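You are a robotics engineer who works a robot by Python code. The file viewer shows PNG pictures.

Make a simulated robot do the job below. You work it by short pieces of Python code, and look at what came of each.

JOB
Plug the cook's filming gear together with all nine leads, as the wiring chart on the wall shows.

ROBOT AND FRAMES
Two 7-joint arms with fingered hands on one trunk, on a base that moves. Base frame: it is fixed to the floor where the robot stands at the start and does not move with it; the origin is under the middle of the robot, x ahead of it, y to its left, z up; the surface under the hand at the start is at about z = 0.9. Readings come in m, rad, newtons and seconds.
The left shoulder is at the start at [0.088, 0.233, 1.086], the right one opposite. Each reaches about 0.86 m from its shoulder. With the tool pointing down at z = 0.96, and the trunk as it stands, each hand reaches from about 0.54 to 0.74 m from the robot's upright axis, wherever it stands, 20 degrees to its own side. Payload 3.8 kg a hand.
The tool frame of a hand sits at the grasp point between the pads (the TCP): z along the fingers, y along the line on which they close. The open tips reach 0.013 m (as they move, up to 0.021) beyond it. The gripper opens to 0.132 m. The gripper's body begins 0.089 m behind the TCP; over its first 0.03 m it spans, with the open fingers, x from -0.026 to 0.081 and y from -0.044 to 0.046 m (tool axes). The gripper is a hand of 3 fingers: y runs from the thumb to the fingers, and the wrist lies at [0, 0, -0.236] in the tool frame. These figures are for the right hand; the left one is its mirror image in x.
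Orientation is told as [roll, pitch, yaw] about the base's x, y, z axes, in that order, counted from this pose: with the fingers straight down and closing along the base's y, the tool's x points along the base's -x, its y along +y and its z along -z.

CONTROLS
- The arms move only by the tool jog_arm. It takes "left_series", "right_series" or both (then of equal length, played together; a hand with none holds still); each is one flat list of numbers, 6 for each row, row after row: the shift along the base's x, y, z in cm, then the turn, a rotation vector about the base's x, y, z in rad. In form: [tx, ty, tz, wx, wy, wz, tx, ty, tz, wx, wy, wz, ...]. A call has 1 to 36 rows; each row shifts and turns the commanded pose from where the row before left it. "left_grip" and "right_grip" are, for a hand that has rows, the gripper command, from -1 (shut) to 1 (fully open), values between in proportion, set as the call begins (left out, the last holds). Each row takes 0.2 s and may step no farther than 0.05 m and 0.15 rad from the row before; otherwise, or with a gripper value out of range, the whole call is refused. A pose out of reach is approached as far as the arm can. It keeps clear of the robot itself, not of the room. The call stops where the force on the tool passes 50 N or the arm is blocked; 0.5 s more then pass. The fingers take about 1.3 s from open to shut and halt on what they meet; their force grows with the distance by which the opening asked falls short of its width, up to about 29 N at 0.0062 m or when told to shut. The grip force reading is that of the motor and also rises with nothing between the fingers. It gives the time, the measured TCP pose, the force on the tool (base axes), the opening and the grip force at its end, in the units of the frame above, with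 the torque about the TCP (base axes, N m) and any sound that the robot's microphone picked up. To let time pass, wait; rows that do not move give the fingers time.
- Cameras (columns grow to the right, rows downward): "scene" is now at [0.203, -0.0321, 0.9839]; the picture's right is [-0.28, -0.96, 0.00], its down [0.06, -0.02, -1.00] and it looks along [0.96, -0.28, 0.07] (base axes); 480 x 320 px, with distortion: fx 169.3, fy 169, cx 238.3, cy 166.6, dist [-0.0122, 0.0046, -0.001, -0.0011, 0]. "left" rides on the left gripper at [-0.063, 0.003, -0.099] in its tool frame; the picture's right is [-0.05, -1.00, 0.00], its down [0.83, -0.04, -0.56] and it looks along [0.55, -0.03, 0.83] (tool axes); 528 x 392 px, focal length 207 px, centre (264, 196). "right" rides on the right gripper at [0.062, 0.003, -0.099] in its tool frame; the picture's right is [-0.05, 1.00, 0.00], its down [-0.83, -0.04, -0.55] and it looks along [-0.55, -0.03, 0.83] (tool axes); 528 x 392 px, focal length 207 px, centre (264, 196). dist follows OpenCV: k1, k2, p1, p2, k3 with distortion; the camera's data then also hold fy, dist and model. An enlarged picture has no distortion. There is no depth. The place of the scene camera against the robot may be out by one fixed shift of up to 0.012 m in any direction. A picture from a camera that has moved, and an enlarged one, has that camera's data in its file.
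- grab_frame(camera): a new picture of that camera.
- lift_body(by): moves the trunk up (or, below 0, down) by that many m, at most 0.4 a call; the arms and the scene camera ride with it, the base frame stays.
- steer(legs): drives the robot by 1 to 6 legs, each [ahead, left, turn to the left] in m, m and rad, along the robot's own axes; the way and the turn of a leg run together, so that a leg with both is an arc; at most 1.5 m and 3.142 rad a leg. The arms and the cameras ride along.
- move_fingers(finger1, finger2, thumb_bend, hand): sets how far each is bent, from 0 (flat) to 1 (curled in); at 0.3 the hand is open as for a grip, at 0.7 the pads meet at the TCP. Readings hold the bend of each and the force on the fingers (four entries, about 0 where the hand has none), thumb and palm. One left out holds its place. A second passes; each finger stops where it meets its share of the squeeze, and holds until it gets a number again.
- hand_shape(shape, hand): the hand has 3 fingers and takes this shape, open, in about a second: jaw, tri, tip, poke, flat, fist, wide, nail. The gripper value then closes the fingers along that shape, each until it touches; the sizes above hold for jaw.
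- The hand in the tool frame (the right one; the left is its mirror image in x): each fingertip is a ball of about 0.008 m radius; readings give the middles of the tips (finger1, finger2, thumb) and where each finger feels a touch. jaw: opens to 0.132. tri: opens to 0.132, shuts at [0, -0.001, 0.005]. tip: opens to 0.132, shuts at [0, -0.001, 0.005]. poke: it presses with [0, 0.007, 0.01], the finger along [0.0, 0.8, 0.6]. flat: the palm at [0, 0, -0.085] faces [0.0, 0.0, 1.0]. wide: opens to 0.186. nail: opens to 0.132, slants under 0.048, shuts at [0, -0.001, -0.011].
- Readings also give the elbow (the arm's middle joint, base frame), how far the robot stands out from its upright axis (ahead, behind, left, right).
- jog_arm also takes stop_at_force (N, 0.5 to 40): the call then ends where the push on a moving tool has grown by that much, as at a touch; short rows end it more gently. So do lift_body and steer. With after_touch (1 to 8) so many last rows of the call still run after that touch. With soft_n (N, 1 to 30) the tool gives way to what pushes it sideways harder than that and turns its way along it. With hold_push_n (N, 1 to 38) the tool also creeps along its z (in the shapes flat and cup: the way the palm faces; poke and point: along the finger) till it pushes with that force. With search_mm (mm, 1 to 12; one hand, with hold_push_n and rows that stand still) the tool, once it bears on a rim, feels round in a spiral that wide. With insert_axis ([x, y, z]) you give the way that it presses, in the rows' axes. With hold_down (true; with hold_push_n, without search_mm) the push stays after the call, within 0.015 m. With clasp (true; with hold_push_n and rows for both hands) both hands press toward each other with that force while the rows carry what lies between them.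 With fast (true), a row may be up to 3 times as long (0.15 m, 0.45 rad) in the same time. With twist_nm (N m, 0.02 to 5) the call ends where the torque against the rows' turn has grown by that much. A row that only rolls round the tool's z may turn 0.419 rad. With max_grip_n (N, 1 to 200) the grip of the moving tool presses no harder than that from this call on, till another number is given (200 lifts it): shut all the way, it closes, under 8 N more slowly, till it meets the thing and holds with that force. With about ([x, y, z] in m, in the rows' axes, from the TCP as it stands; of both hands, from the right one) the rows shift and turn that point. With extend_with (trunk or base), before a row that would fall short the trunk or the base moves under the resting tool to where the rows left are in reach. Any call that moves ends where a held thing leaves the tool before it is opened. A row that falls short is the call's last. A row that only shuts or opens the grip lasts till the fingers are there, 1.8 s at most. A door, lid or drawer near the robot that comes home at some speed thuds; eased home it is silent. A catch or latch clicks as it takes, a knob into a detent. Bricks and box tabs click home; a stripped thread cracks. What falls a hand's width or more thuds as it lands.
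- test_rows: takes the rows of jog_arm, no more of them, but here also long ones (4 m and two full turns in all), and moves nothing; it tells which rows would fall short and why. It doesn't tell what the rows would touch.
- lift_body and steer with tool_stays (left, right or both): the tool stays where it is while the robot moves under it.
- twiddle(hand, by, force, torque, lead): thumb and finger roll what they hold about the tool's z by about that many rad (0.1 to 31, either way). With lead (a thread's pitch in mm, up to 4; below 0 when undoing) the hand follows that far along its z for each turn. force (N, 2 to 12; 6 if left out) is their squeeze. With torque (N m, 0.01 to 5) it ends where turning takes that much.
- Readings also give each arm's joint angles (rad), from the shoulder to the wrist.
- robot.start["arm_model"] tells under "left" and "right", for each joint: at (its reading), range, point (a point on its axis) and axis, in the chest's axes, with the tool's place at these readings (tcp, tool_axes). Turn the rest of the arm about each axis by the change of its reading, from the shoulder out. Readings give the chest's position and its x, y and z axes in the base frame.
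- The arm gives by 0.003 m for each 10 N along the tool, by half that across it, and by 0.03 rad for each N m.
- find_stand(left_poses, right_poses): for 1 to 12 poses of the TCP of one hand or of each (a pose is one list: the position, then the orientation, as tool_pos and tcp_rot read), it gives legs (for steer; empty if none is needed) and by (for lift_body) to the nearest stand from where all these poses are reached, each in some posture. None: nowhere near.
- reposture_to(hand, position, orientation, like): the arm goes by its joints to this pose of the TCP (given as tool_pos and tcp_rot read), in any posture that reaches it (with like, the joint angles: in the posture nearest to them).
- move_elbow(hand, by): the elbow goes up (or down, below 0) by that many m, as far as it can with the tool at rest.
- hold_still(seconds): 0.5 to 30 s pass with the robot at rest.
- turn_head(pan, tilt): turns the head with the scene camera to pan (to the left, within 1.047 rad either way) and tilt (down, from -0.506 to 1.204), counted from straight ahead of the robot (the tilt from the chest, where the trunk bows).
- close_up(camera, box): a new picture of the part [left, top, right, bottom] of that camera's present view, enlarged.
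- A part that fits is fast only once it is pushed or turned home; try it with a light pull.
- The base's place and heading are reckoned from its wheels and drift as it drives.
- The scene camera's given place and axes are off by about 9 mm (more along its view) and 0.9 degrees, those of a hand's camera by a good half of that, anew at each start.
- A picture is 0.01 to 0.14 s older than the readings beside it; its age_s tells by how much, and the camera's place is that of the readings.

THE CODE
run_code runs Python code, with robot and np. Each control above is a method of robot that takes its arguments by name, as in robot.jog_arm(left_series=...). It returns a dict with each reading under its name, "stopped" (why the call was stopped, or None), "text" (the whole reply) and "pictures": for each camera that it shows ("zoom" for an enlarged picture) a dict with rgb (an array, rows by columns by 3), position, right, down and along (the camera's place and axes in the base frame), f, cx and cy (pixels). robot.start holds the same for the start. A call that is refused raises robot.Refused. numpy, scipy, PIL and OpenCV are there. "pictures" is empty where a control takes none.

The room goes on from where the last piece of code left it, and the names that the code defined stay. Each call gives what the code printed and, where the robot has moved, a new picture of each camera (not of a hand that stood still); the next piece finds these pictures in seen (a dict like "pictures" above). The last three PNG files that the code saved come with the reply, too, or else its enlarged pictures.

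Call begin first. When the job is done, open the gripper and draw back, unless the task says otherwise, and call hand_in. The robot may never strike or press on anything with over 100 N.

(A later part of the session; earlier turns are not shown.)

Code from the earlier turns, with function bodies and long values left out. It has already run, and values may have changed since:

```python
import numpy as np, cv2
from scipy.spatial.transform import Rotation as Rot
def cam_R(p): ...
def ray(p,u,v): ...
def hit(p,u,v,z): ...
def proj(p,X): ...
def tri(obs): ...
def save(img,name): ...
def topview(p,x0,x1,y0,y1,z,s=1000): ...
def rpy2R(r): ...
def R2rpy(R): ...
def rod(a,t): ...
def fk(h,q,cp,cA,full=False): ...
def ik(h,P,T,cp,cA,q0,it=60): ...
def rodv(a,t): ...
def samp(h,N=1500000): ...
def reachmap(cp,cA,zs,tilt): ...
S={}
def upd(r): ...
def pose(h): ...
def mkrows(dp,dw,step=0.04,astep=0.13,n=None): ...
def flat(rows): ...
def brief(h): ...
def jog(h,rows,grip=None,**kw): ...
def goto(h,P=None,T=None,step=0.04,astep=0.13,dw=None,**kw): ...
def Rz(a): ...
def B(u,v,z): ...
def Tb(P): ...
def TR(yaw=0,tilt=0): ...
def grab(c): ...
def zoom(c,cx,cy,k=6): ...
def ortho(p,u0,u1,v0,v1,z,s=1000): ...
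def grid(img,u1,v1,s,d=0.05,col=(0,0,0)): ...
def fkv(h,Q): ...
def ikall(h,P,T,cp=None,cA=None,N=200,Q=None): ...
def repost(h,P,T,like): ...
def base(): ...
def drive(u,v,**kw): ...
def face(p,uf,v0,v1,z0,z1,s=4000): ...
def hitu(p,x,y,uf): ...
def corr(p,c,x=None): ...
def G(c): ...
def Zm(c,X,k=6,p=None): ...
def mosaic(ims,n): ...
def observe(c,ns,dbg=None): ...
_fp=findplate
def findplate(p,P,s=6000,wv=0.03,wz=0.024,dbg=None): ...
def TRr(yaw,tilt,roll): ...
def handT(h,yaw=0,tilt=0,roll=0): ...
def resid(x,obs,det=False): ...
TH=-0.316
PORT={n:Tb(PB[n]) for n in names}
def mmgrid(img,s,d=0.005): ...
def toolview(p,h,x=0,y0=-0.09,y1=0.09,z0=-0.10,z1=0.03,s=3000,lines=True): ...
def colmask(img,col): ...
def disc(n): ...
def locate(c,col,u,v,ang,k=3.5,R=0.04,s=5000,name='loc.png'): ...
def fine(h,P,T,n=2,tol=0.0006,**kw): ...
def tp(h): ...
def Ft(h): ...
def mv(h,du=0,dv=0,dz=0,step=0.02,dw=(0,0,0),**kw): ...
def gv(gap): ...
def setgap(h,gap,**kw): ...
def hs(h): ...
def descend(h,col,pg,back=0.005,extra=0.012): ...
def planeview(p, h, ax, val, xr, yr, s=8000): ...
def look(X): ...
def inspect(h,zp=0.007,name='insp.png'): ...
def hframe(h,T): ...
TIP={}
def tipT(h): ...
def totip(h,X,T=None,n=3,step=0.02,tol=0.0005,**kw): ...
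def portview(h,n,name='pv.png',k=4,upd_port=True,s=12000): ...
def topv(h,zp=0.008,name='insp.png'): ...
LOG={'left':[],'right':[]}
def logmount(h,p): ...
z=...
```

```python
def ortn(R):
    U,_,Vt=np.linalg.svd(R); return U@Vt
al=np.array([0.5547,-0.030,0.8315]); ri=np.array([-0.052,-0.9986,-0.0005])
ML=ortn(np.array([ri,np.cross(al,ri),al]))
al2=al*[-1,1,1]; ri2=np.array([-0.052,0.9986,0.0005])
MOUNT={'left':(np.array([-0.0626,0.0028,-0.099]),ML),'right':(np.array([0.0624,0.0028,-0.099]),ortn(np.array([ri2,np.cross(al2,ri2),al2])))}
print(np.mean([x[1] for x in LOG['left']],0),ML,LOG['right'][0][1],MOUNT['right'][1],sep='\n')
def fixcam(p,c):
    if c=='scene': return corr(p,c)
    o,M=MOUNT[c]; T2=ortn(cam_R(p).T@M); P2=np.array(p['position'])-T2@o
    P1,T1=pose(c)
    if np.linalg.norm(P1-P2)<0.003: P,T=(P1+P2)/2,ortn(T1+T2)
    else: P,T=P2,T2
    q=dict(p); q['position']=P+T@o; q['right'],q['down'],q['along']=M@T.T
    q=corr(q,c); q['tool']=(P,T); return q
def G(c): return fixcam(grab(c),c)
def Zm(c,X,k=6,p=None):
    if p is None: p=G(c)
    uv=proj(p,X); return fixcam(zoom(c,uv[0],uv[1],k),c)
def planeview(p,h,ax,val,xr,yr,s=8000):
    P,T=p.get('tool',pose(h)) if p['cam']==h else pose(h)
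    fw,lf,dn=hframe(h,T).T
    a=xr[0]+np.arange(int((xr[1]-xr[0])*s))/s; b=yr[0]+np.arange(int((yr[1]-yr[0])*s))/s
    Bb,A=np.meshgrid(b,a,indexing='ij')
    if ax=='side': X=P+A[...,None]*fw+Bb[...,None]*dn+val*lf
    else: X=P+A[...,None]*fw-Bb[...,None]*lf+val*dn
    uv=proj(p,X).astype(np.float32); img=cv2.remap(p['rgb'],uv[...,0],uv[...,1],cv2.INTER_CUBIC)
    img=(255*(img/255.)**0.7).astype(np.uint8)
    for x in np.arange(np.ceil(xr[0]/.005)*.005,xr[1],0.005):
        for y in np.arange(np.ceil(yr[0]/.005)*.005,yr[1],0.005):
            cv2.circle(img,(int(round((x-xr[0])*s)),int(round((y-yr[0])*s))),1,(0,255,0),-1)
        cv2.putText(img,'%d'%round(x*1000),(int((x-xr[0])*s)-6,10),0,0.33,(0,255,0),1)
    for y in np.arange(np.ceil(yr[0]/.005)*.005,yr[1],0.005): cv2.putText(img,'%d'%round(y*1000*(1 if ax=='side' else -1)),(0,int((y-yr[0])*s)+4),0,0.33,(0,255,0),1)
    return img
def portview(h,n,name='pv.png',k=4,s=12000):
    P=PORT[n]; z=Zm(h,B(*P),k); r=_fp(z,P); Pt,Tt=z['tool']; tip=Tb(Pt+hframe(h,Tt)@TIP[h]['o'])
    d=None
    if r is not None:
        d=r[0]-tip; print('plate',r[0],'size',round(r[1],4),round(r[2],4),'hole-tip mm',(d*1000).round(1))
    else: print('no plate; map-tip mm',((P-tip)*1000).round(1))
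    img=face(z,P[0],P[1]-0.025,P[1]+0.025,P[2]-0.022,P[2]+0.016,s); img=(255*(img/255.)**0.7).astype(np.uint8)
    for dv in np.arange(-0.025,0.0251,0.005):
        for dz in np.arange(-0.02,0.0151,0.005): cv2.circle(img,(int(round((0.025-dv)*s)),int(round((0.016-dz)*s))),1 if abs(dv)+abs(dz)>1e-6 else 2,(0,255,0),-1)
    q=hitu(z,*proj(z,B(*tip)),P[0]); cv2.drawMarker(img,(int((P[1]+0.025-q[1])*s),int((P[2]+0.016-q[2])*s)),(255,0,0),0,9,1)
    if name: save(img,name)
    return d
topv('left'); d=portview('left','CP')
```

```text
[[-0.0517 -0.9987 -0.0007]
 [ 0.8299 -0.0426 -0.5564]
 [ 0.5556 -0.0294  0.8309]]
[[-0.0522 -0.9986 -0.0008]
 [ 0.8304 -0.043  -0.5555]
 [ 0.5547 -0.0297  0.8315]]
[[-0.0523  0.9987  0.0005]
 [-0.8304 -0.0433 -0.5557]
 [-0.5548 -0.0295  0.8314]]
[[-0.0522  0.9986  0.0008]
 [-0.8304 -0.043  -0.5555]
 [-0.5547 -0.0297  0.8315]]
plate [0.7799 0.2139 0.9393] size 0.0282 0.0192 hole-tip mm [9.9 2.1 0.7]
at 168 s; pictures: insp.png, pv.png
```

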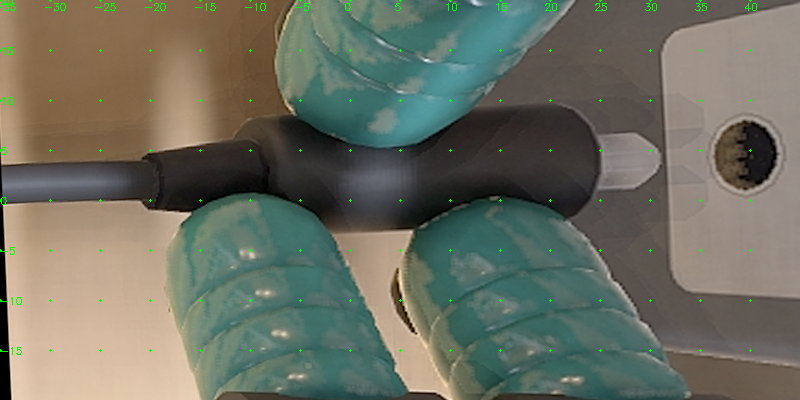

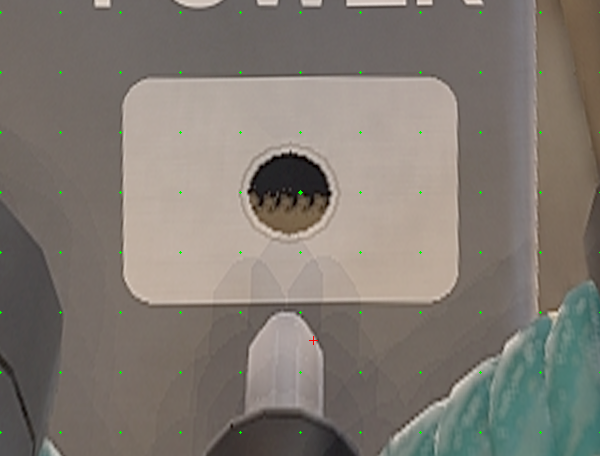

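```python
TIP['left']['o']=np.array([0.030,0.0041,0.0083])
def push(h,dist,F,step=0.001,dv=0,dz=0,**kw):
    p0=tp(h); r=jog(h,mkrows(B(dist,dv,dz),[0,0,0],step=step),stop_at_force=F,**kw)
    snd=[l for l in r['text'].split('\n') if 'sound' in l.lower() or 'click' in l.lower() or 'heard' in l.lower()]
    print('moved',((tp(h)-p0)*1000).round(1),'F',Ft(h).round(1),'gap',S[h+'_finger_gap'],(r['stopped'] or '')[:60],snd); return r
mv('left',0.005,0,0.0005); d=portview('left','CP','p1.png')
r=push('left',0.015,4); d=portview('left','CP','p2.png'); print(r['text'][:600])
```

```text
no plate; map-tip mm [ 4.5 -0.9 -1.3]
moved [ 5.5  1.4 -0.9] F [-0.5  0.2 -0.4] gap 0.0038 stopped in row 9 (left hand): the force on the tool changed  []
no plate; map-tip mm [-1.3 -1.5 -0.9]
time_s: 170.6
left_tool_pos: [0.7794, -0.031, 0.9483]
left_tcp_rot: [0.008, -0.002, 2.779]
left_force: [-0.4, 0.3, -0.4]
left_moment: [-0.03, -0.02, 0.0]
left_finger_gap: 0.0038
left_gripper_force: 7.0
left_shape: jaw
left_bend: [0.72, 0.72, 0.71]
left_finger forces: [0.0, 0.2, 0.0, 0.0, 0.1, 0.1]
left_fingertips: [[-0.0119, 0.0047, 0.0031], [0.0114, 0.0052, 0.0031], [0.0002, -0.0071, 0.0019]]
left_joint angles: [1.773, 0.829, -1.723, 1.094, 1.934, -1.323, -1.091]
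left_elbow: [0.567, 0.1704, 1.2473]
right_tool_pos: [0.4963, -0.4814, 1.0983]
right_tcp_rot: [-0.004, 0.004, -0.317]
right_force: [
at 171 s; pictures: scene, left, p1.png, p2.png
```

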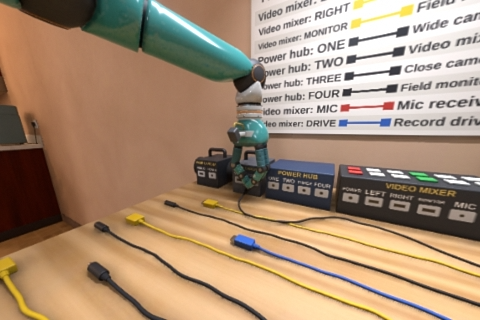

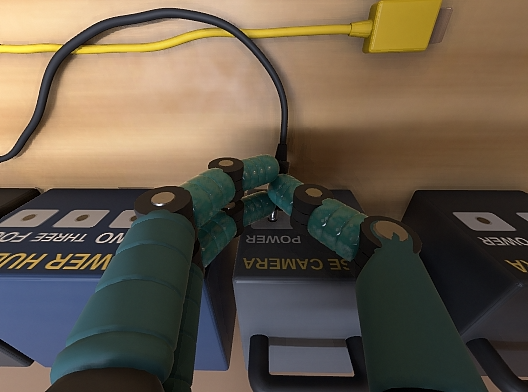

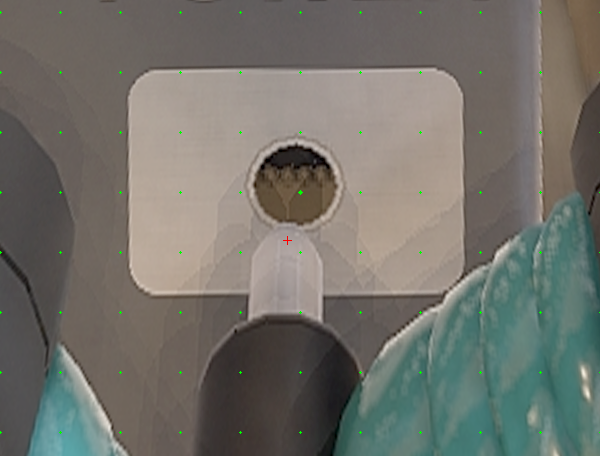

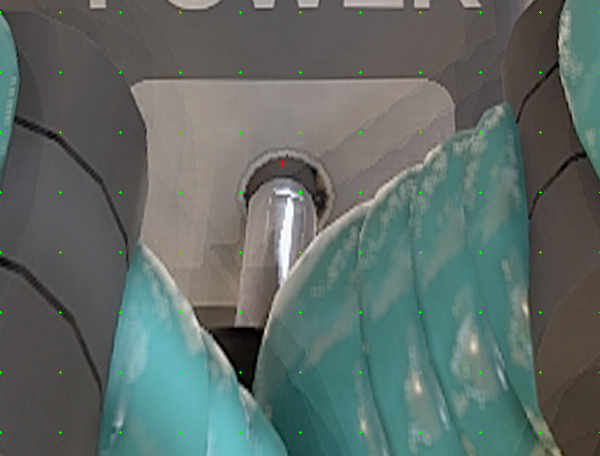

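```python
print(r['text'][-900:]); print(r['stopped'])
look(B(*PORT['CP'])); z=Zm('scene',B(*PORT['CP'])+B(-0.02,0,-0.01),6); save(cv2.resize((255*(z['rgb']/255.)**0.7).astype(np.uint8),None,fx=2,fy=2,interpolation=cv2.INTER_CUBIC),'a.png')
z=Zm('left',pose('left')[0],2.5); save((255*(z['rgb'][::-1,::-1]/255.)**0.7).astype(np.uint8),'b.png')
```

```text
_moment: [0.0, -0.04, 0.02]
right_finger_gap: 0.1321
right_gripper_force: 0.1
right_shape: jaw
right_bend: [0.3, 0.3, 0.28]
right_finger forces: [0.0, 0.1, 0.0, 0.0, 0.0, 0.0]
right_fingertips: [[0.0126, 0.075, 0.0054], [-0.0117, 0.0746, 0.0047], [0.0003, -0.0746, 0.0032]]
right_joint angles: [2.231, 1.367, -1.925, 1.756, 2.056, -1.447, -0.853]
right_elbow: [0.2166, -0.5751, 1.3572]
left joints allow a turn about the tool's z of: [1.92, -4.363]
trunk travel left (down, up): [-0.477, 0.005]
robot x, y, heading: [0.1525, -0.0761, -0.284]
stands out: [0.64, 0.28, 0.429, 0.54]
chest position: [0.1405, -0.0714, 1.1804]
chest axes: [[0.949, -0.2801, -0.1447], [0.283, 0.9591, 0.0], [0.1388, -0.041, 0.9895]]
head pan, tilt: [0.487, 0.23]
stopped in row 9 (left hand): the force on the tool changed by as much as was asked; the commanded pose now lies on the row's line, as far along as the tool got
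stopped in row 9 (left hand): the force on the tool changed by as much as was asked; the commanded pose now lies on the row's line, as far along as the tool got
at 172 s; pictures: scene, a.png, b.png
```

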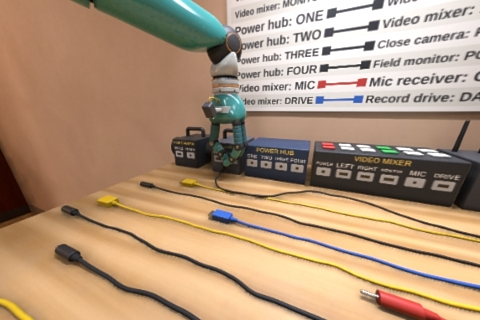

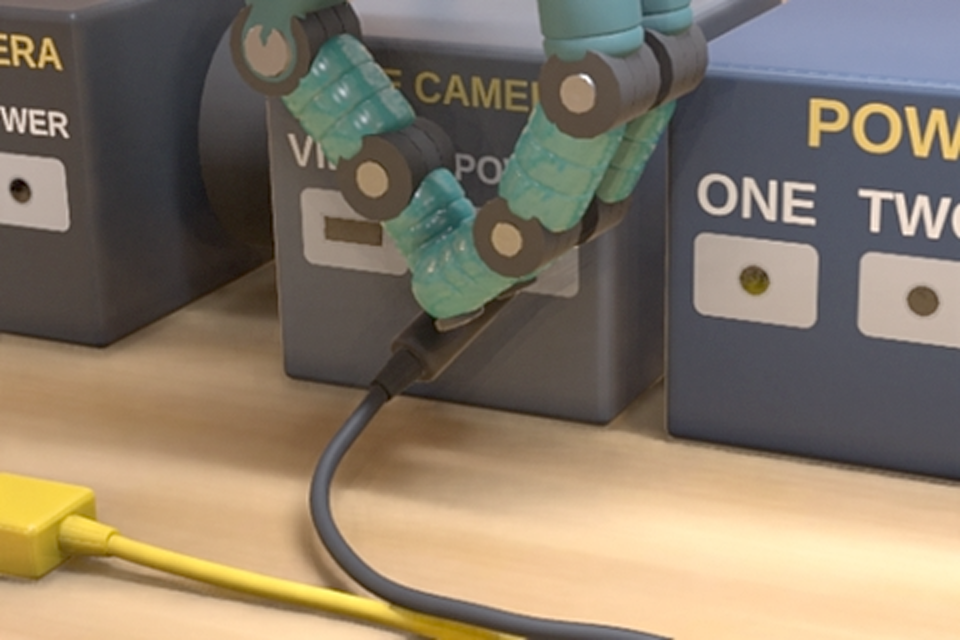

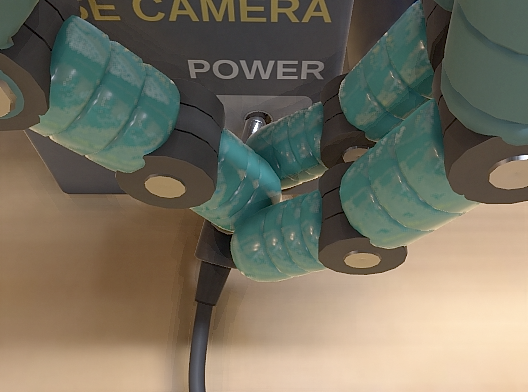

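```python
mv('left',dz=0.006); setgap('left',0.028); mv('left',du=-0.01,dz=0.03); upd(robot.hold_still(seconds=0.5))
X=B(*PORT['CP'])+B(-0.02,0,-0.008)
zs=Zm('scene',X,6); zh=Zm('left',X,4)
def gam(i,g=0.7): return (255*(i/255.)**g).astype(np.uint8)
def ticks(i,d=50):
    i=np.ascontiguousarray(i.copy())
    for x in range(0,i.shape[1],d):
        cv2.putText(i,str(x),(x,10),0,0.33,(0,255,0),1)
        for y in range(0,i.shape[0],d): cv2.circle(i,(x,y),1,(0,255,0),-1)
    for y in range(d,i.shape[0],d): cv2.putText(i,str(y),(0,y),0,0.33,(0,255,0),1)
    return i
save(ticks(gam(zs['rgb'])),'a.png'); save(ticks(gam(zh['rgb'])),'b.png')
```

```text
at 175 s; pictures: scene, left, a.png, b.png
```

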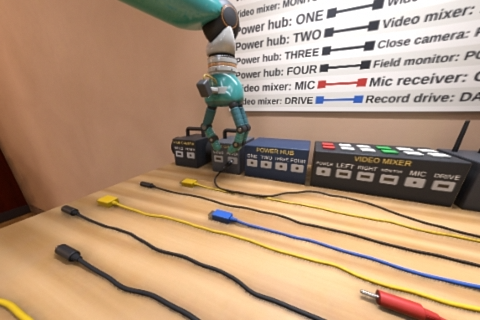

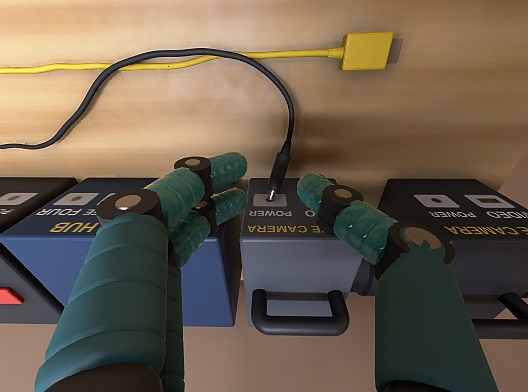

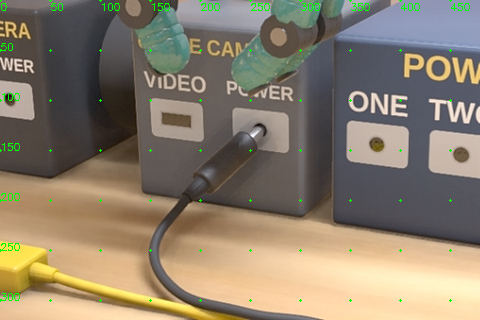

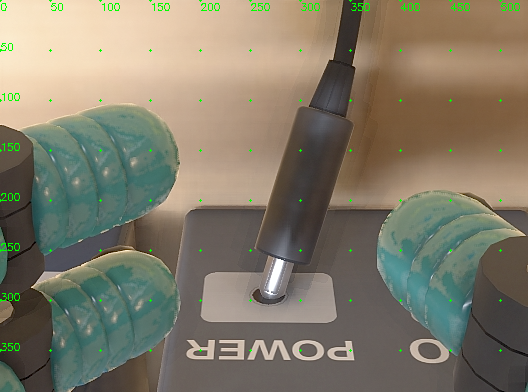

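```python
A,e=tri([(zs,261,130),(zh,270,298)]); print(Tb(A),e)
Bq,e=tri([(zs,187,194),(zh,343,63)]); print(Tb(Bq),e)
d=Tb(A-Bq); print(np.linalg.norm(d),'yaw',np.arctan2(d[1],d[0]),'pitch',np.arcsin(d[2]/np.linalg.norm(d)))
```

```text
[0.7812 0.2139 0.9379] [array([-1.4,  0.6]), array([-2.6,  1.9])]
[0.7358 0.2275 0.9215] [array([-3.1,  0.5]), array([-5.6,  3.6])]
0.050176711542517634 yaw -0.2910588587968257 pitch 0.3348815326367669
at 175 s; pictures: none, as the robot has not moved
```

```python
T=handT('left',-0.29,0.335); tipX=np.array([0.7812,0.2143,0.9379])
TIP['left']=dict(o=np.array([0.030,0.003,0.0040]),T=T)
dn=Tb(T[:,2])
totip('left',tipX-0.025*dn,T,n=2); totip('left',tipX,T,n=2,stop_at_force=2); upd(robot.hold_still(seconds=0.5)); print(tipT('left')-tipX); hs('left')
topv('left',0.004); zs=Zm('scene',X,6); save(cv2.resize(gam(zs['rgb']),None,fx=1.6,fy=1.6),'a.png')
```

```text
[-0.0016 -0.001   0.0007]
left tcp [0.7504 0.219  0.9325] F [0.1 0.3 0.2] gap 0.0268 grip 0.1 ff [0.1, 0.1, 0.0, 0.0, 0.0, 0.0] tips [[-0.0123, 0.0216, 0.005], [0.0118, 0.0223, 0.0059], [-0.0001, -0.0227, 0.0038]] None
at 180 s; pictures: scene, left, insp.png, a.png
```

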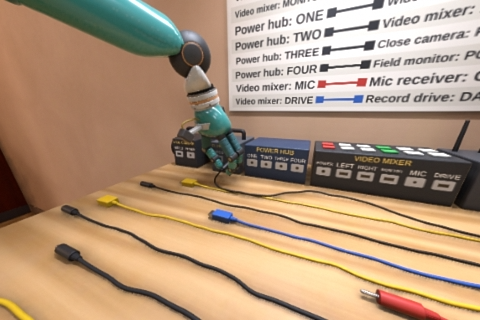

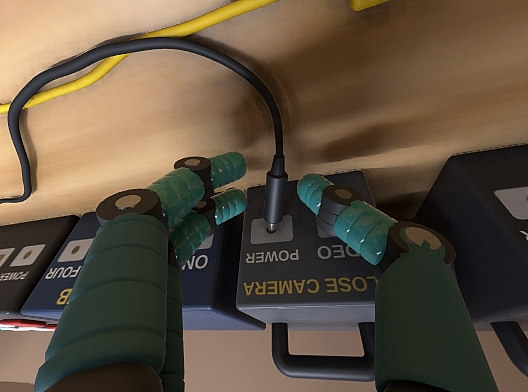

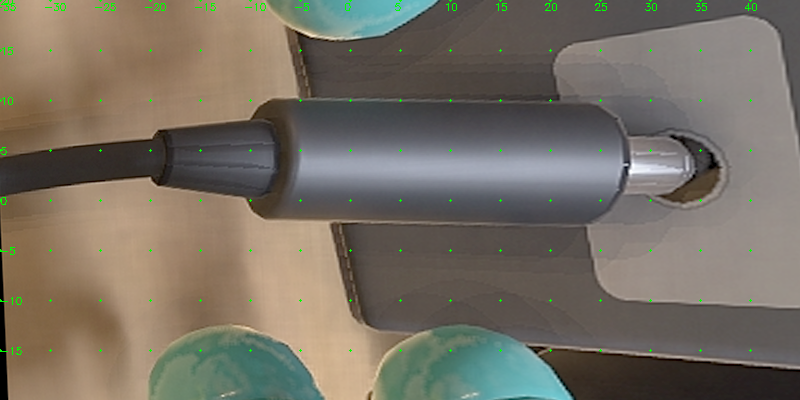

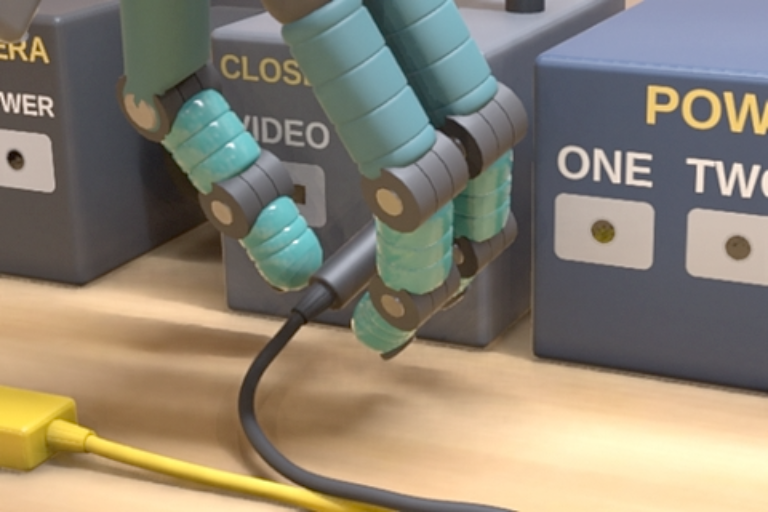

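```python
def touchang(h):
    return [round(float(np.degrees(np.arctan2(t[2]-f[2],abs(f[1]-t[1])))),0) if t is not None and len(t)==3 else None for f,t in zip(S[h+'_fingertips'],S.get(h+'_touch',[None]*3))]
mv('left',0.001,0.0005,0)
r=jog('left',[[0]*6],grip=-1,max_grip_n=15); hs('left'); print(S['left_touch'],touchang('left'))
topv('left',0.004); zs=Zm('scene',X,6); save(cv2.resize(gam(zs['rgb']),None,fx=1.6,fy=1.6),'a.png')
```

```text
left tcp [0.7496 0.2197 0.9315] F [-0.8 -0.2 -0.6] gap 0.0067 grip 15.1 ff [3.8, 5.3, 0.1, 0.1, 8.5, 0.0] tips [[-0.0119, 0.0104, 0.006], [0.0118, 0.011, 0.0064], [-0.0008, -0.0138, 0.0044]] None
[[-0.0076, 0.0059, 0.0042], [0.011, 0.0055, 0.0049], [0.0001, -0.006, 0.0046]] [-22.0, -15.0, 1.0]
at 182 s; pictures: scene, left, insp.png, a.png
```

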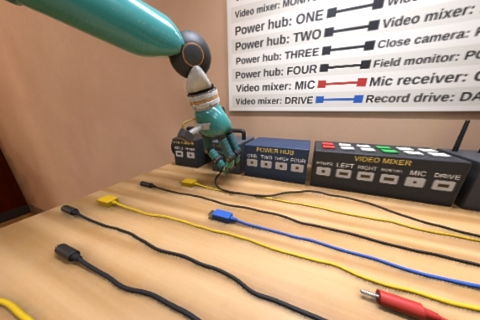

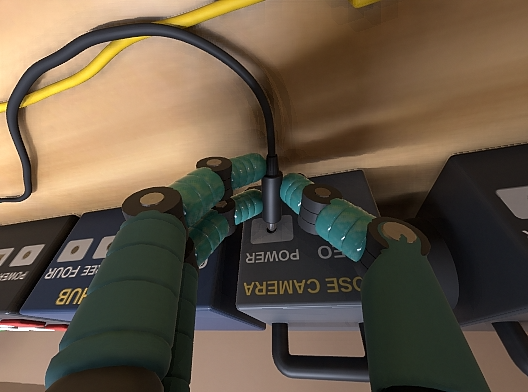

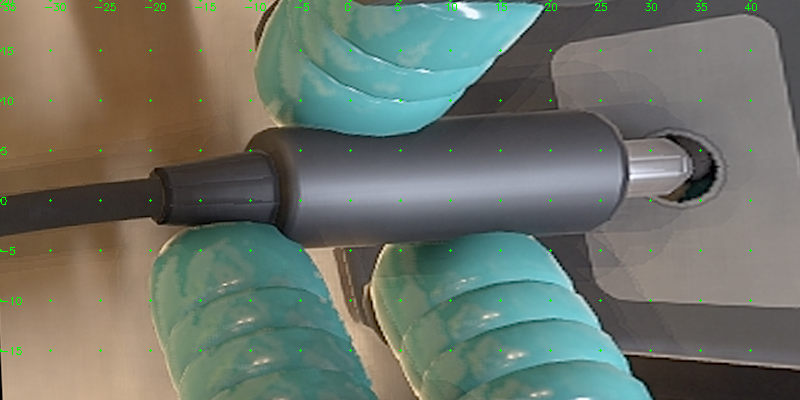

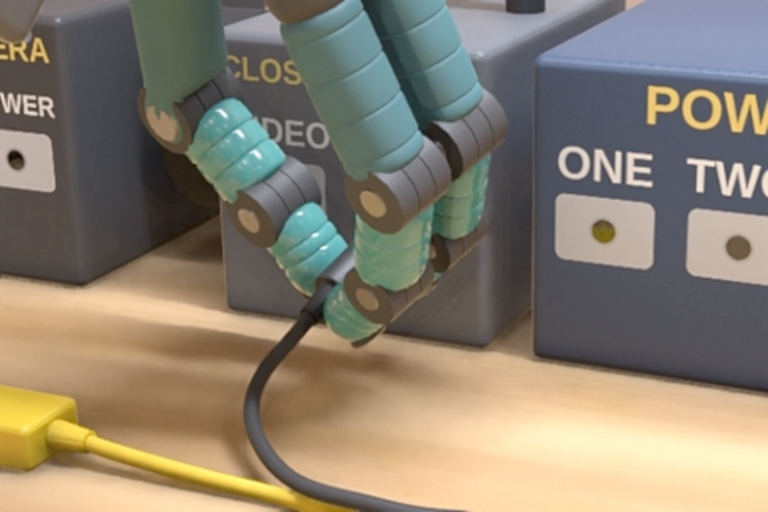

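```python
TIP['left']=dict(o=np.array([0.031,0.0035,0.003]),T=handT('left',-0.06,0.0))
print(tipT('left'))
mv('left',-0.008,0.002,0.0)
totip('left',PORT['CP']+[-0.008,0.001,0],n=2); hs('left'); print(touchang('left'))
Tv=handT('right',np.pi/2,0.3); Pv=B(0.755,-0.02,1.04)
p,t=pose('right'); rows=mkrows(Pv-p,Rot.from_matrix(Tv@t.T).as_rotvec()); print(robot.test_rows(right_series=flat(rows))['text'])
goto('right',B(0.68,-0.1,1.07),Tv); goto('right',Pv,Tv); brief('right'); upd(robot.hold_still(seconds=0.5))
def sideview(c,v,u0=0.715,u1=0.795,z0=0.915,z1=0.96,s=10000,k=6,name='side.png',mark=None):
    p=Zm(c,B((u0+u1)/2,v,(z0+z1)/2),k)
    us=u0+np.arange(int((u1-u0)*s))/s; zs=z1-np.arange(int((z1-z0)*s))/s
    Z,U=np.meshgrid(zs,us,indexing='ij'); X=np.stack([U,np.full_like(U,v),Z],-1)@Rz(TH).T
    uv=proj(p,X).astype(np.float32); img=gam(cv2.remap(p['rgb'],uv[...,0],uv[...,1],cv2.INTER_CUBIC))
    for u in np.arange(np.ceil(u0/.005)*.005,u1,.005):
        cv2.putText(img,'%d'%round(u*1000),(int((u-u0)*s)-9,10),0,0.33,(0,255,0),1)
        for z in np.arange(np.ceil(z0/.005)*.005,z1,.005): cv2.circle(img,(int(round((u-u0)*s)),int(round((z1-z)*s))),1,(0,255,0),-1)
    for z in np.arange(np.ceil(z0/.005)*.005,z1,.005): cv2.putText(img,'%d'%round(z*1000),(0,int((z1-z)*s)+4),0,0.33,(0,255,0),1)
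    if mark is not None: cv2.drawMarker(img,(int((mark[0]-u0)*s),int((z1-mark[2])*s)),(255,0,0),0,9,1)
    if name: save(img,name)
    return img
sideview('right',0.214,mark=tipT('left')); d=portview('left','CP')
```

```text
[0.7796 0.2143 0.9388]
left tcp [0.7412 0.2133 0.9436] F [ 0.7 -0.5  0.2] gap 0.0062 grip 15.1 ff [6.3, 8.1, 0.1, 0.0, 14.5, 0.0] tips [[-0.0119, 0.0104, 0.006], [0.0122, 0.0098, 0.0056], [-0.0005, -0.0117, 0.0038]] None
[-13.0, -28.0, -9.0]
every row is in reach
right fingertips at the last pose, as now bent (base frame): [[0.639, -0.24, 1.033], [0.646, -0.218, 1.04], [0.784, -0.275, 1.038]]
right p [ 0.7155 -0.254   1.0427] rot [-0.002, -0.303, 1.252] F [-0.4, 0.3, 0.6] gap 0.1321 q [1.892, 0.565, -1.552, 0.92, 2.121, -1.33, -2.419] stop None
no plate; map-tip mm [ 7.6 -2.1  0. ]
at 189 s; pictures: scene, right, left, side.png, pv.png
```

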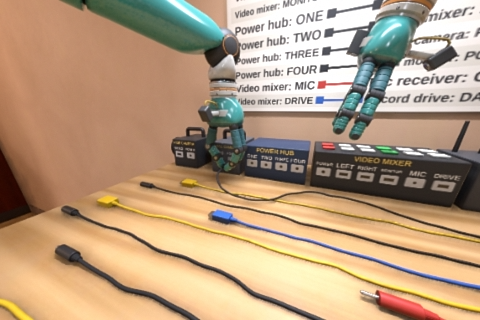

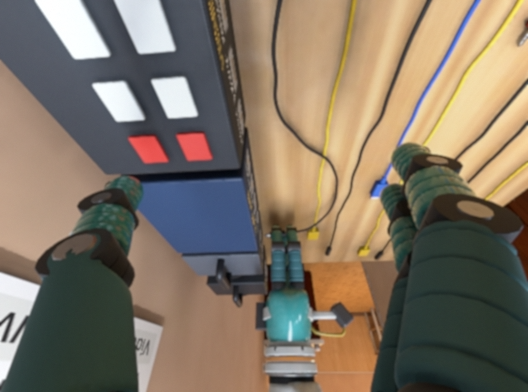

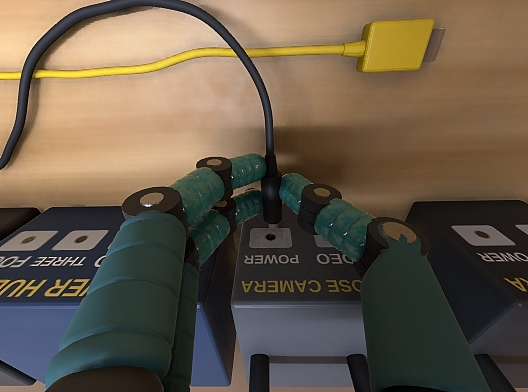

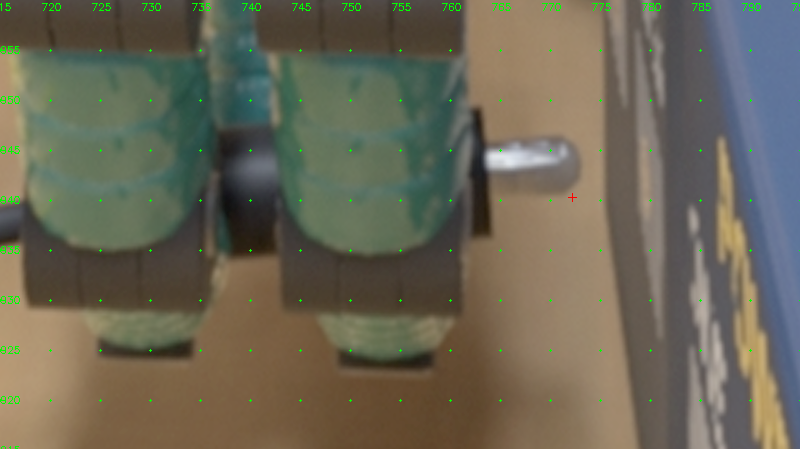

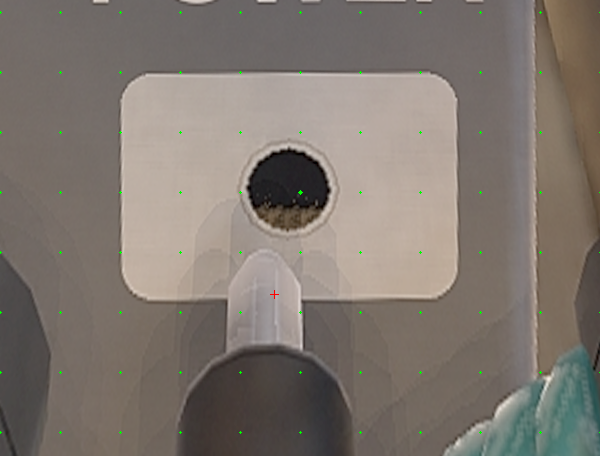

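```python
TIP['left']['o']=np.array([0.032,0.0043,0.001])
mv('left',0.003,-0.002,0); d=portview('left','CP','p1.png'); print(touchang('left'))
a=sideview('right',0.214,name=None)
r=push('left',0.007,2.0); d=portview('left','CP','p2.png'); print(touchang('left'))
b=sideview('right',0.214,name=None); save(np.vstack([a,b]),'side.png')
```

```text
plate [0.7799 0.2137 0.9398] size 0.0282 0.0193 hole-tip mm [ 2.7  0.7 -0.8]
[-9.0, -11.0, -14.0]
moved [3.8 0.4 0.5] F [-0.1  0.5 -0.7] gap 0.0061 stopped in row 8 (left hand): the force on the tool changed  []
no plate; map-tip mm [-0.8 -0.2 -1.9]
[-29.0, -9.0, -6.0]
at 192 s; pictures: scene, left, p1.png, p2.png, side.png
```

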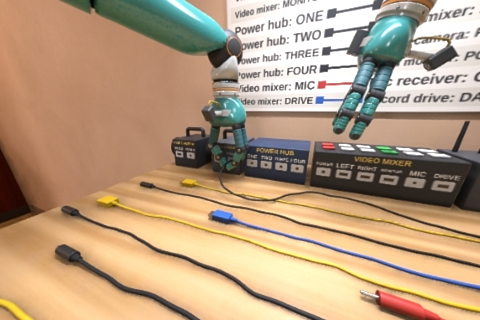

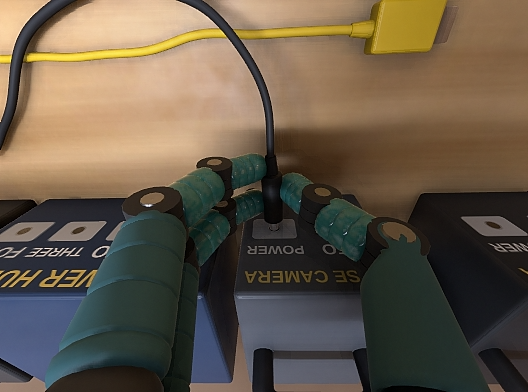

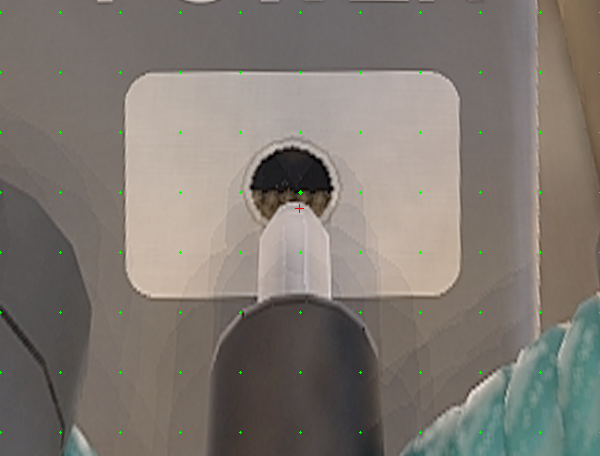

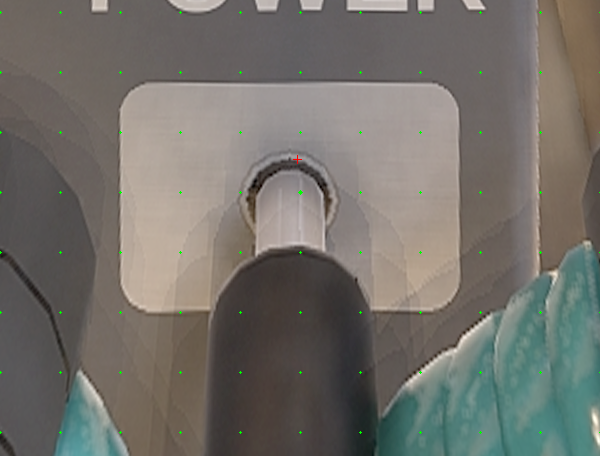

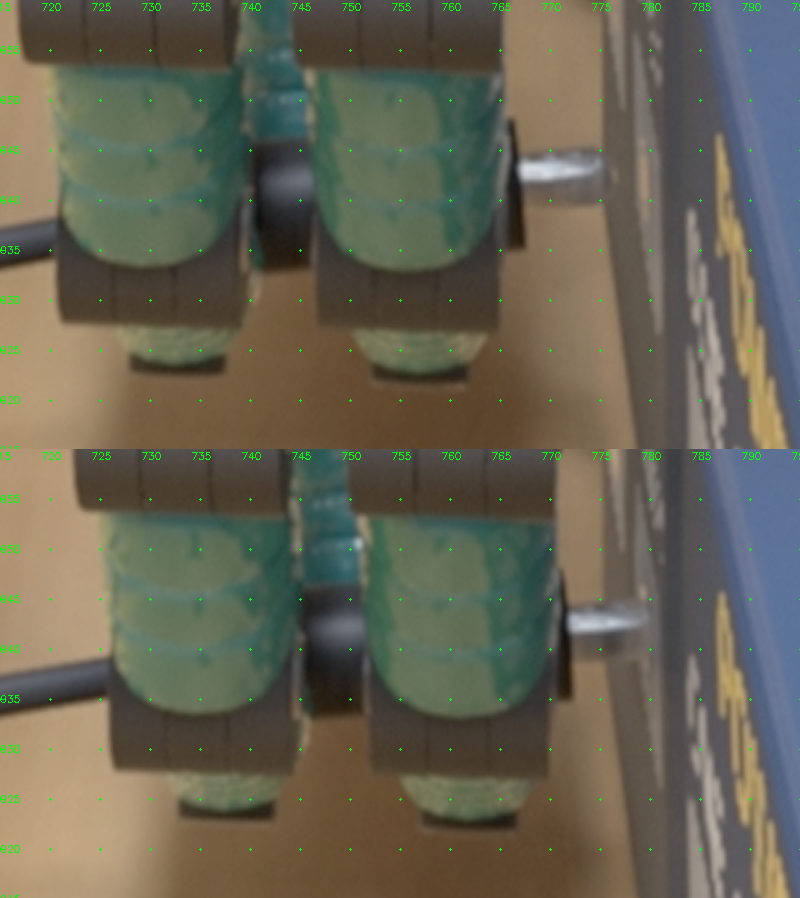

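```python
r=push('left',0.008,10); print(r['stopped']); d=portview('left','CP','p2.png'); print(touchang('left')); hs('left')
print([k for k in r if k not in robot.start]); 
b=sideview('right',0.214)
```

```text
moved [ 4.2 -0.1 -1.2] F [-5.1  1.3  0.1] gap 0.0062 stopped in row 8 (left hand): the force on the tool changed  []
stopped in row 8 (left hand): the force on the tool changed by as much as was asked; the commanded pose now lies on the row's line, as far along as the tool got
no plate; map-tip mm [-6.1 -0.8 -0.6]
[-20.0, -6.0, -3.0]
left tcp [0.7527 0.2112 0.9412] F [-5.1  1.3  0.1] gap 0.0062 grip 14.8 ff [6.7, 7.9, 0.1, 0.1, 14.9, 0.0] tips [[-0.0119, 0.0104, 0.006], [0.0121, 0.0106, 0.0045], [-0.0005, -0.0117, 0.0038]] stopped in row 8 (left hand): the force on the tool changed by as much as was asked; the commanded pose now lies on the row's line, as far along as the tool got
['left_touch', "left joints allow a turn about the tool's z of", 'stopped in row 8 (left hand)']
at 194 s; pictures: scene, left, p2.png, side.png
```

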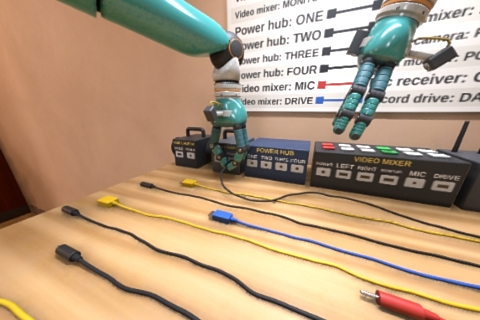

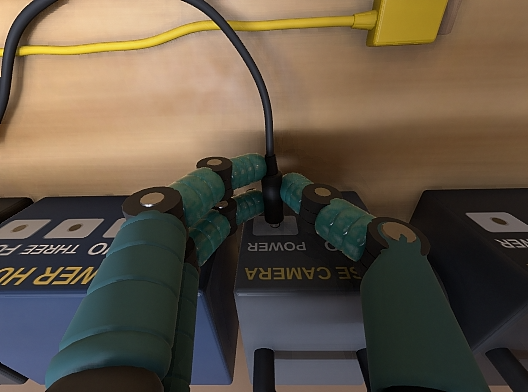

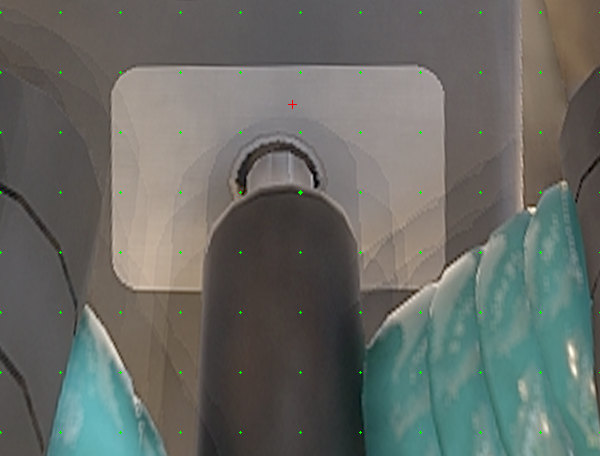

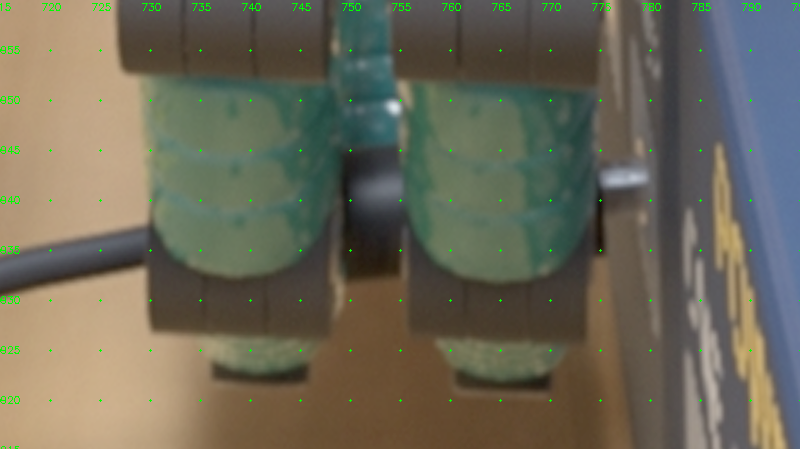

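```python
r=upd(robot.hold_still(seconds=1)); print(Tb(r['left_mean force']) if 'left_mean force' in r else Ft('left'),Tb(r['left_moment']),r['left_finger forces'],r['left_touch'])
z=Zm('right',B(0.77,0.214,0.98),3); save(gam(z['rgb'][::-1,::-1]),'a.png')
```

```text
[-3.53    0.4029 -0.68  ] [-0.0093  0.0285 -0.02  ] [6.8, 8.5, 0.0, 0.0, 14.3, 0.0] [[-0.0087, 0.0058, 0.0035], [0.0113, 0.0055, 0.0039], [0.0011, -0.0068, 0.0039]]
at 195 s; pictures: scene, a.png
```

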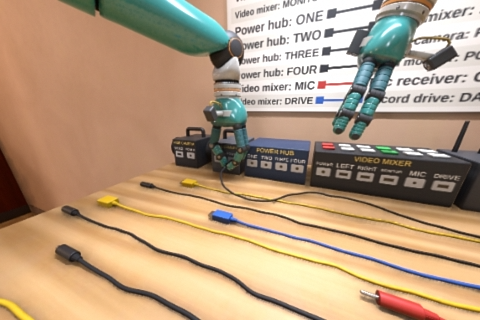

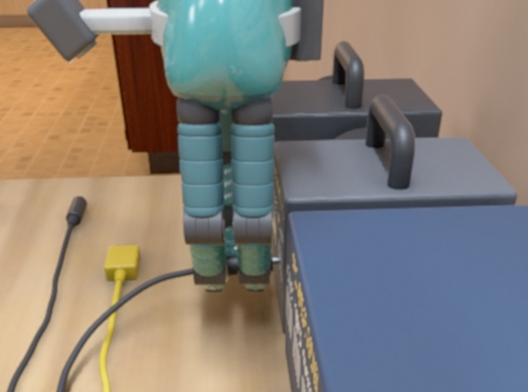

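```python
r=jog('left',[[0]*6],grip=-1,max_grip_n=22); hs('left'); print(touchang('left'))
r=push('left',0.008,14,dz=0.001); print([k for k in r if k not in robot.start],r['text'][-200:]); d=portview('left','CP','p2.png'); print(touchang('left')); hs('left')
b=sideview('right',0.214)
```

```text
left tcp [0.7526 0.2115 0.9416] F [-3.9 -0.4 -1.2] gap 0.0063 grip 22.0 ff [10.0, 10.5, 0.0, 0.0, 19.7, 0.1] tips [[-0.0119, 0.0104, 0.006], [0.0121, 0.0106, 0.0045], [-0.0005, -0.0117, 0.0038]] None
[-24.0, -8.0, -6.0]
moved [ 5.2 -0.6  2. ] F [-10.    0.6  -2.1] gap 0.0063  ['heard: snap']
['left_touch', "left joints allow a turn about the tool's z of", 'heard'] 76, 0.28, 0.419, 0.333]
chest position: [0.1383, -0.0709, 1.1806]
chest axes: [[0.9494, -0.2801, -0.1421], [0.283, 0.9591, -0.0002], [0.1363, -0.04, 0.9899]]
head pan, tilt: [0.387, 0.332]
heard: snap
no plate; map-tip mm [-9.9  0.1 -2.9]
[-40.0, -2.0, -11.0]
left tcp [0.7578 0.2108 0.9436] F [-10.    0.6  -2.1] gap 0.0063 grip 21.9 ff [12.5, 10.4, 0.0, 0.0, 22.1, 0.0] tips [[-0.0119, 0.0104, 0.006], [0.0121, 0.0106, 0.0045], [-0.0005, -0.0117, 0.0038]] None
at 198 s; pictures: scene, left, p2.png, side.png
```

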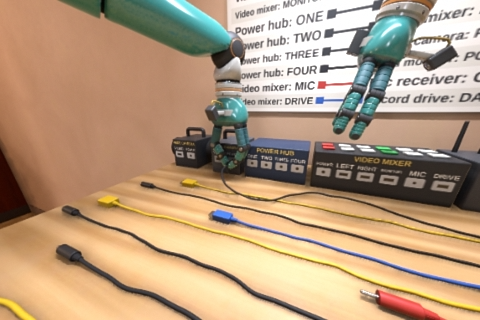

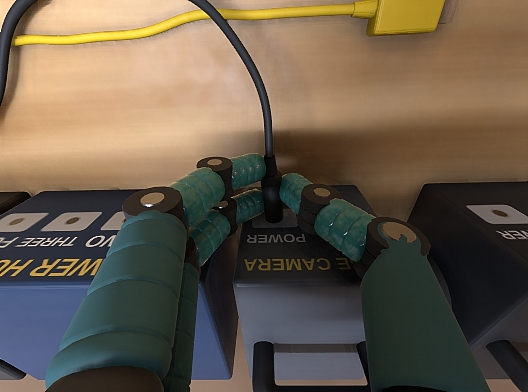

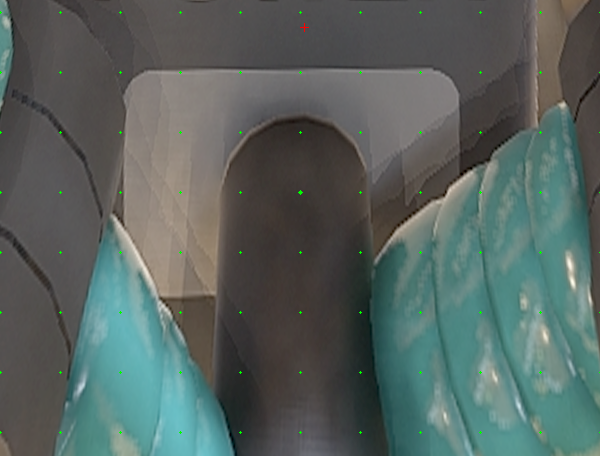

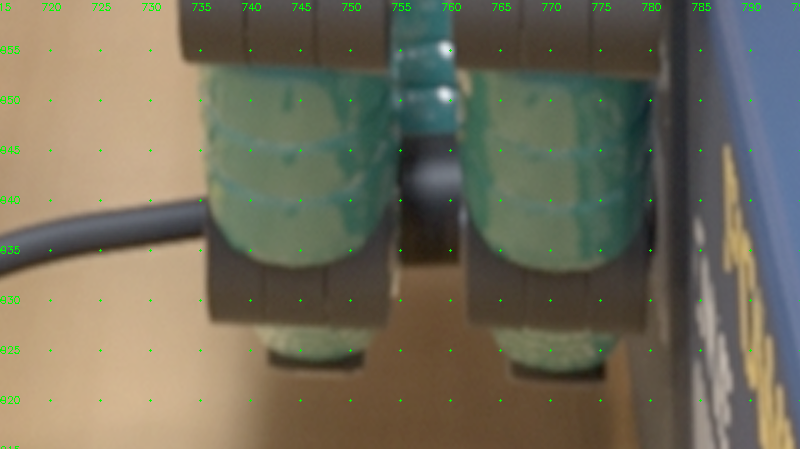

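```python
for i in range(5):
    r=jog('left',mkrows(B(-0.001,0,-0.0002),[0,0,0],n=1)+[[0]*6]*2); f=Tb(r['left_mean force']); print(f.round(1),r.get('heard'))
    if f[0]>1.8: break
d=portview('left','CP','p1.png')
mv('left',0.0005,0,0)
setgap('left',0.024); hs('left')
mv('left',-0.004,0,0.035); upd(robot.hold_still(seconds=0.5))
b=sideview('right',0.214); d=portview('left','CP','p2.png')
```

```text
[-7.1  1.7 -1.6] None
[-4.7  2.3 -1.1] None
[-2.7  2.1 -1.2] None
[ 0.6  2.7 -2.4] None
[ 3.7  2.1 -1.1] None
no plate; map-tip mm [-9.8 -0.2 -2.5]
left tcp [0.7584 0.2101 0.9425] F [ 0.3  0.4 -0.1] gap 0.0252 grip 0.1 ff [0.1, 0.1, 0.0, 0.0, 0.0, 0.1] tips [[-0.012, 0.0198, 0.0055], [0.0121, 0.0201, 0.0047], [-0.0006, -0.0218, 0.0037]] None
no plate; map-tip mm [ -4.9  -0.9 -36.9]
at 204 s; pictures: scene, left, p1.png, side.png, p2.png
```

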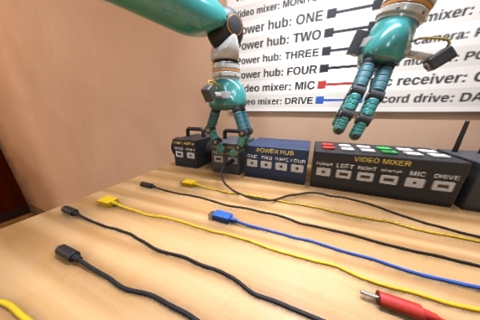

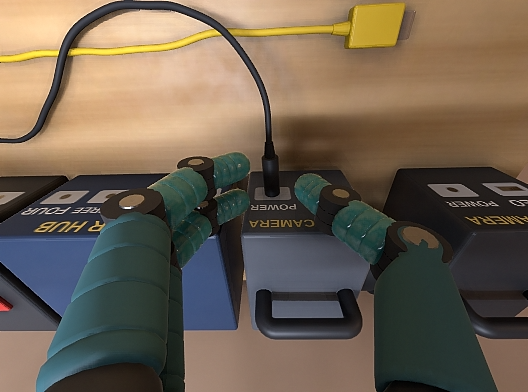

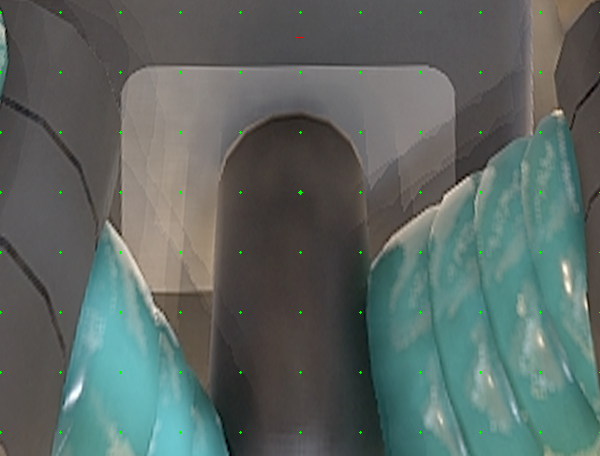

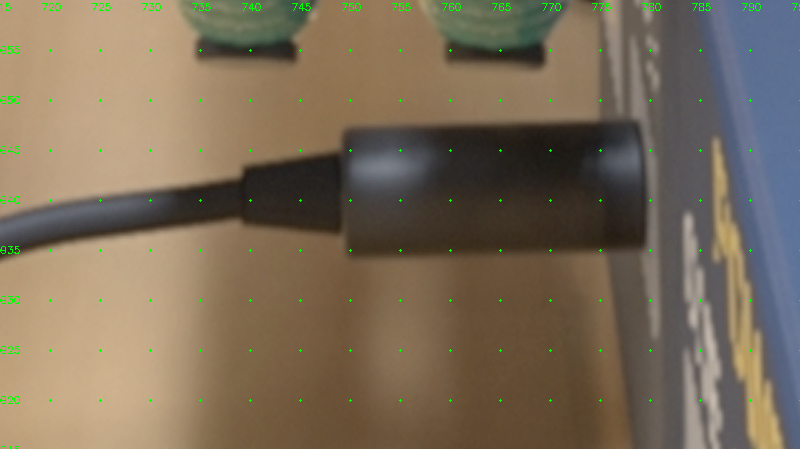

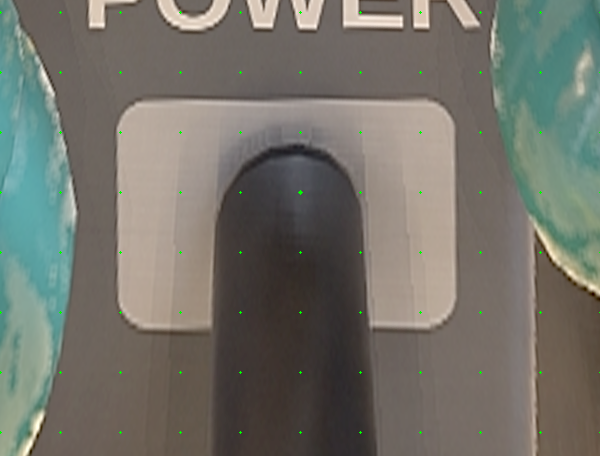

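```python
mv('left',-0.05,0,0.08); upd(robot.hand_shape(shape='jaw',hand='left'))
goto('left',B(0.66,0.25,1.10),handT('left',0))
goto('right',B(0.68,-0.15,1.08),handT('right',0.3))
goto('right',B(0.68,-0.33,1.0),handT('right',-np.pi/2)); brief('right')
upd(robot.turn_head(pan=0,tilt=0.45))
pg=locate('right','black',0.737,-0.35,-np.pi/2)
```

```text
right p [ 0.5453 -0.5233  1.0026] rot [-0.009, -0.001, -1.885] F [-0.2, -0.2, -0.1] gap 0.1321 q [2.128, 1.192, -2.176, 1.545, 2.119, -1.168, 0.517] stop None
plug [ 0.7571 -0.3729 -1.4711] size 0.035 0.0109
at 215 s; pictures: scene, right, left, loc.png
```

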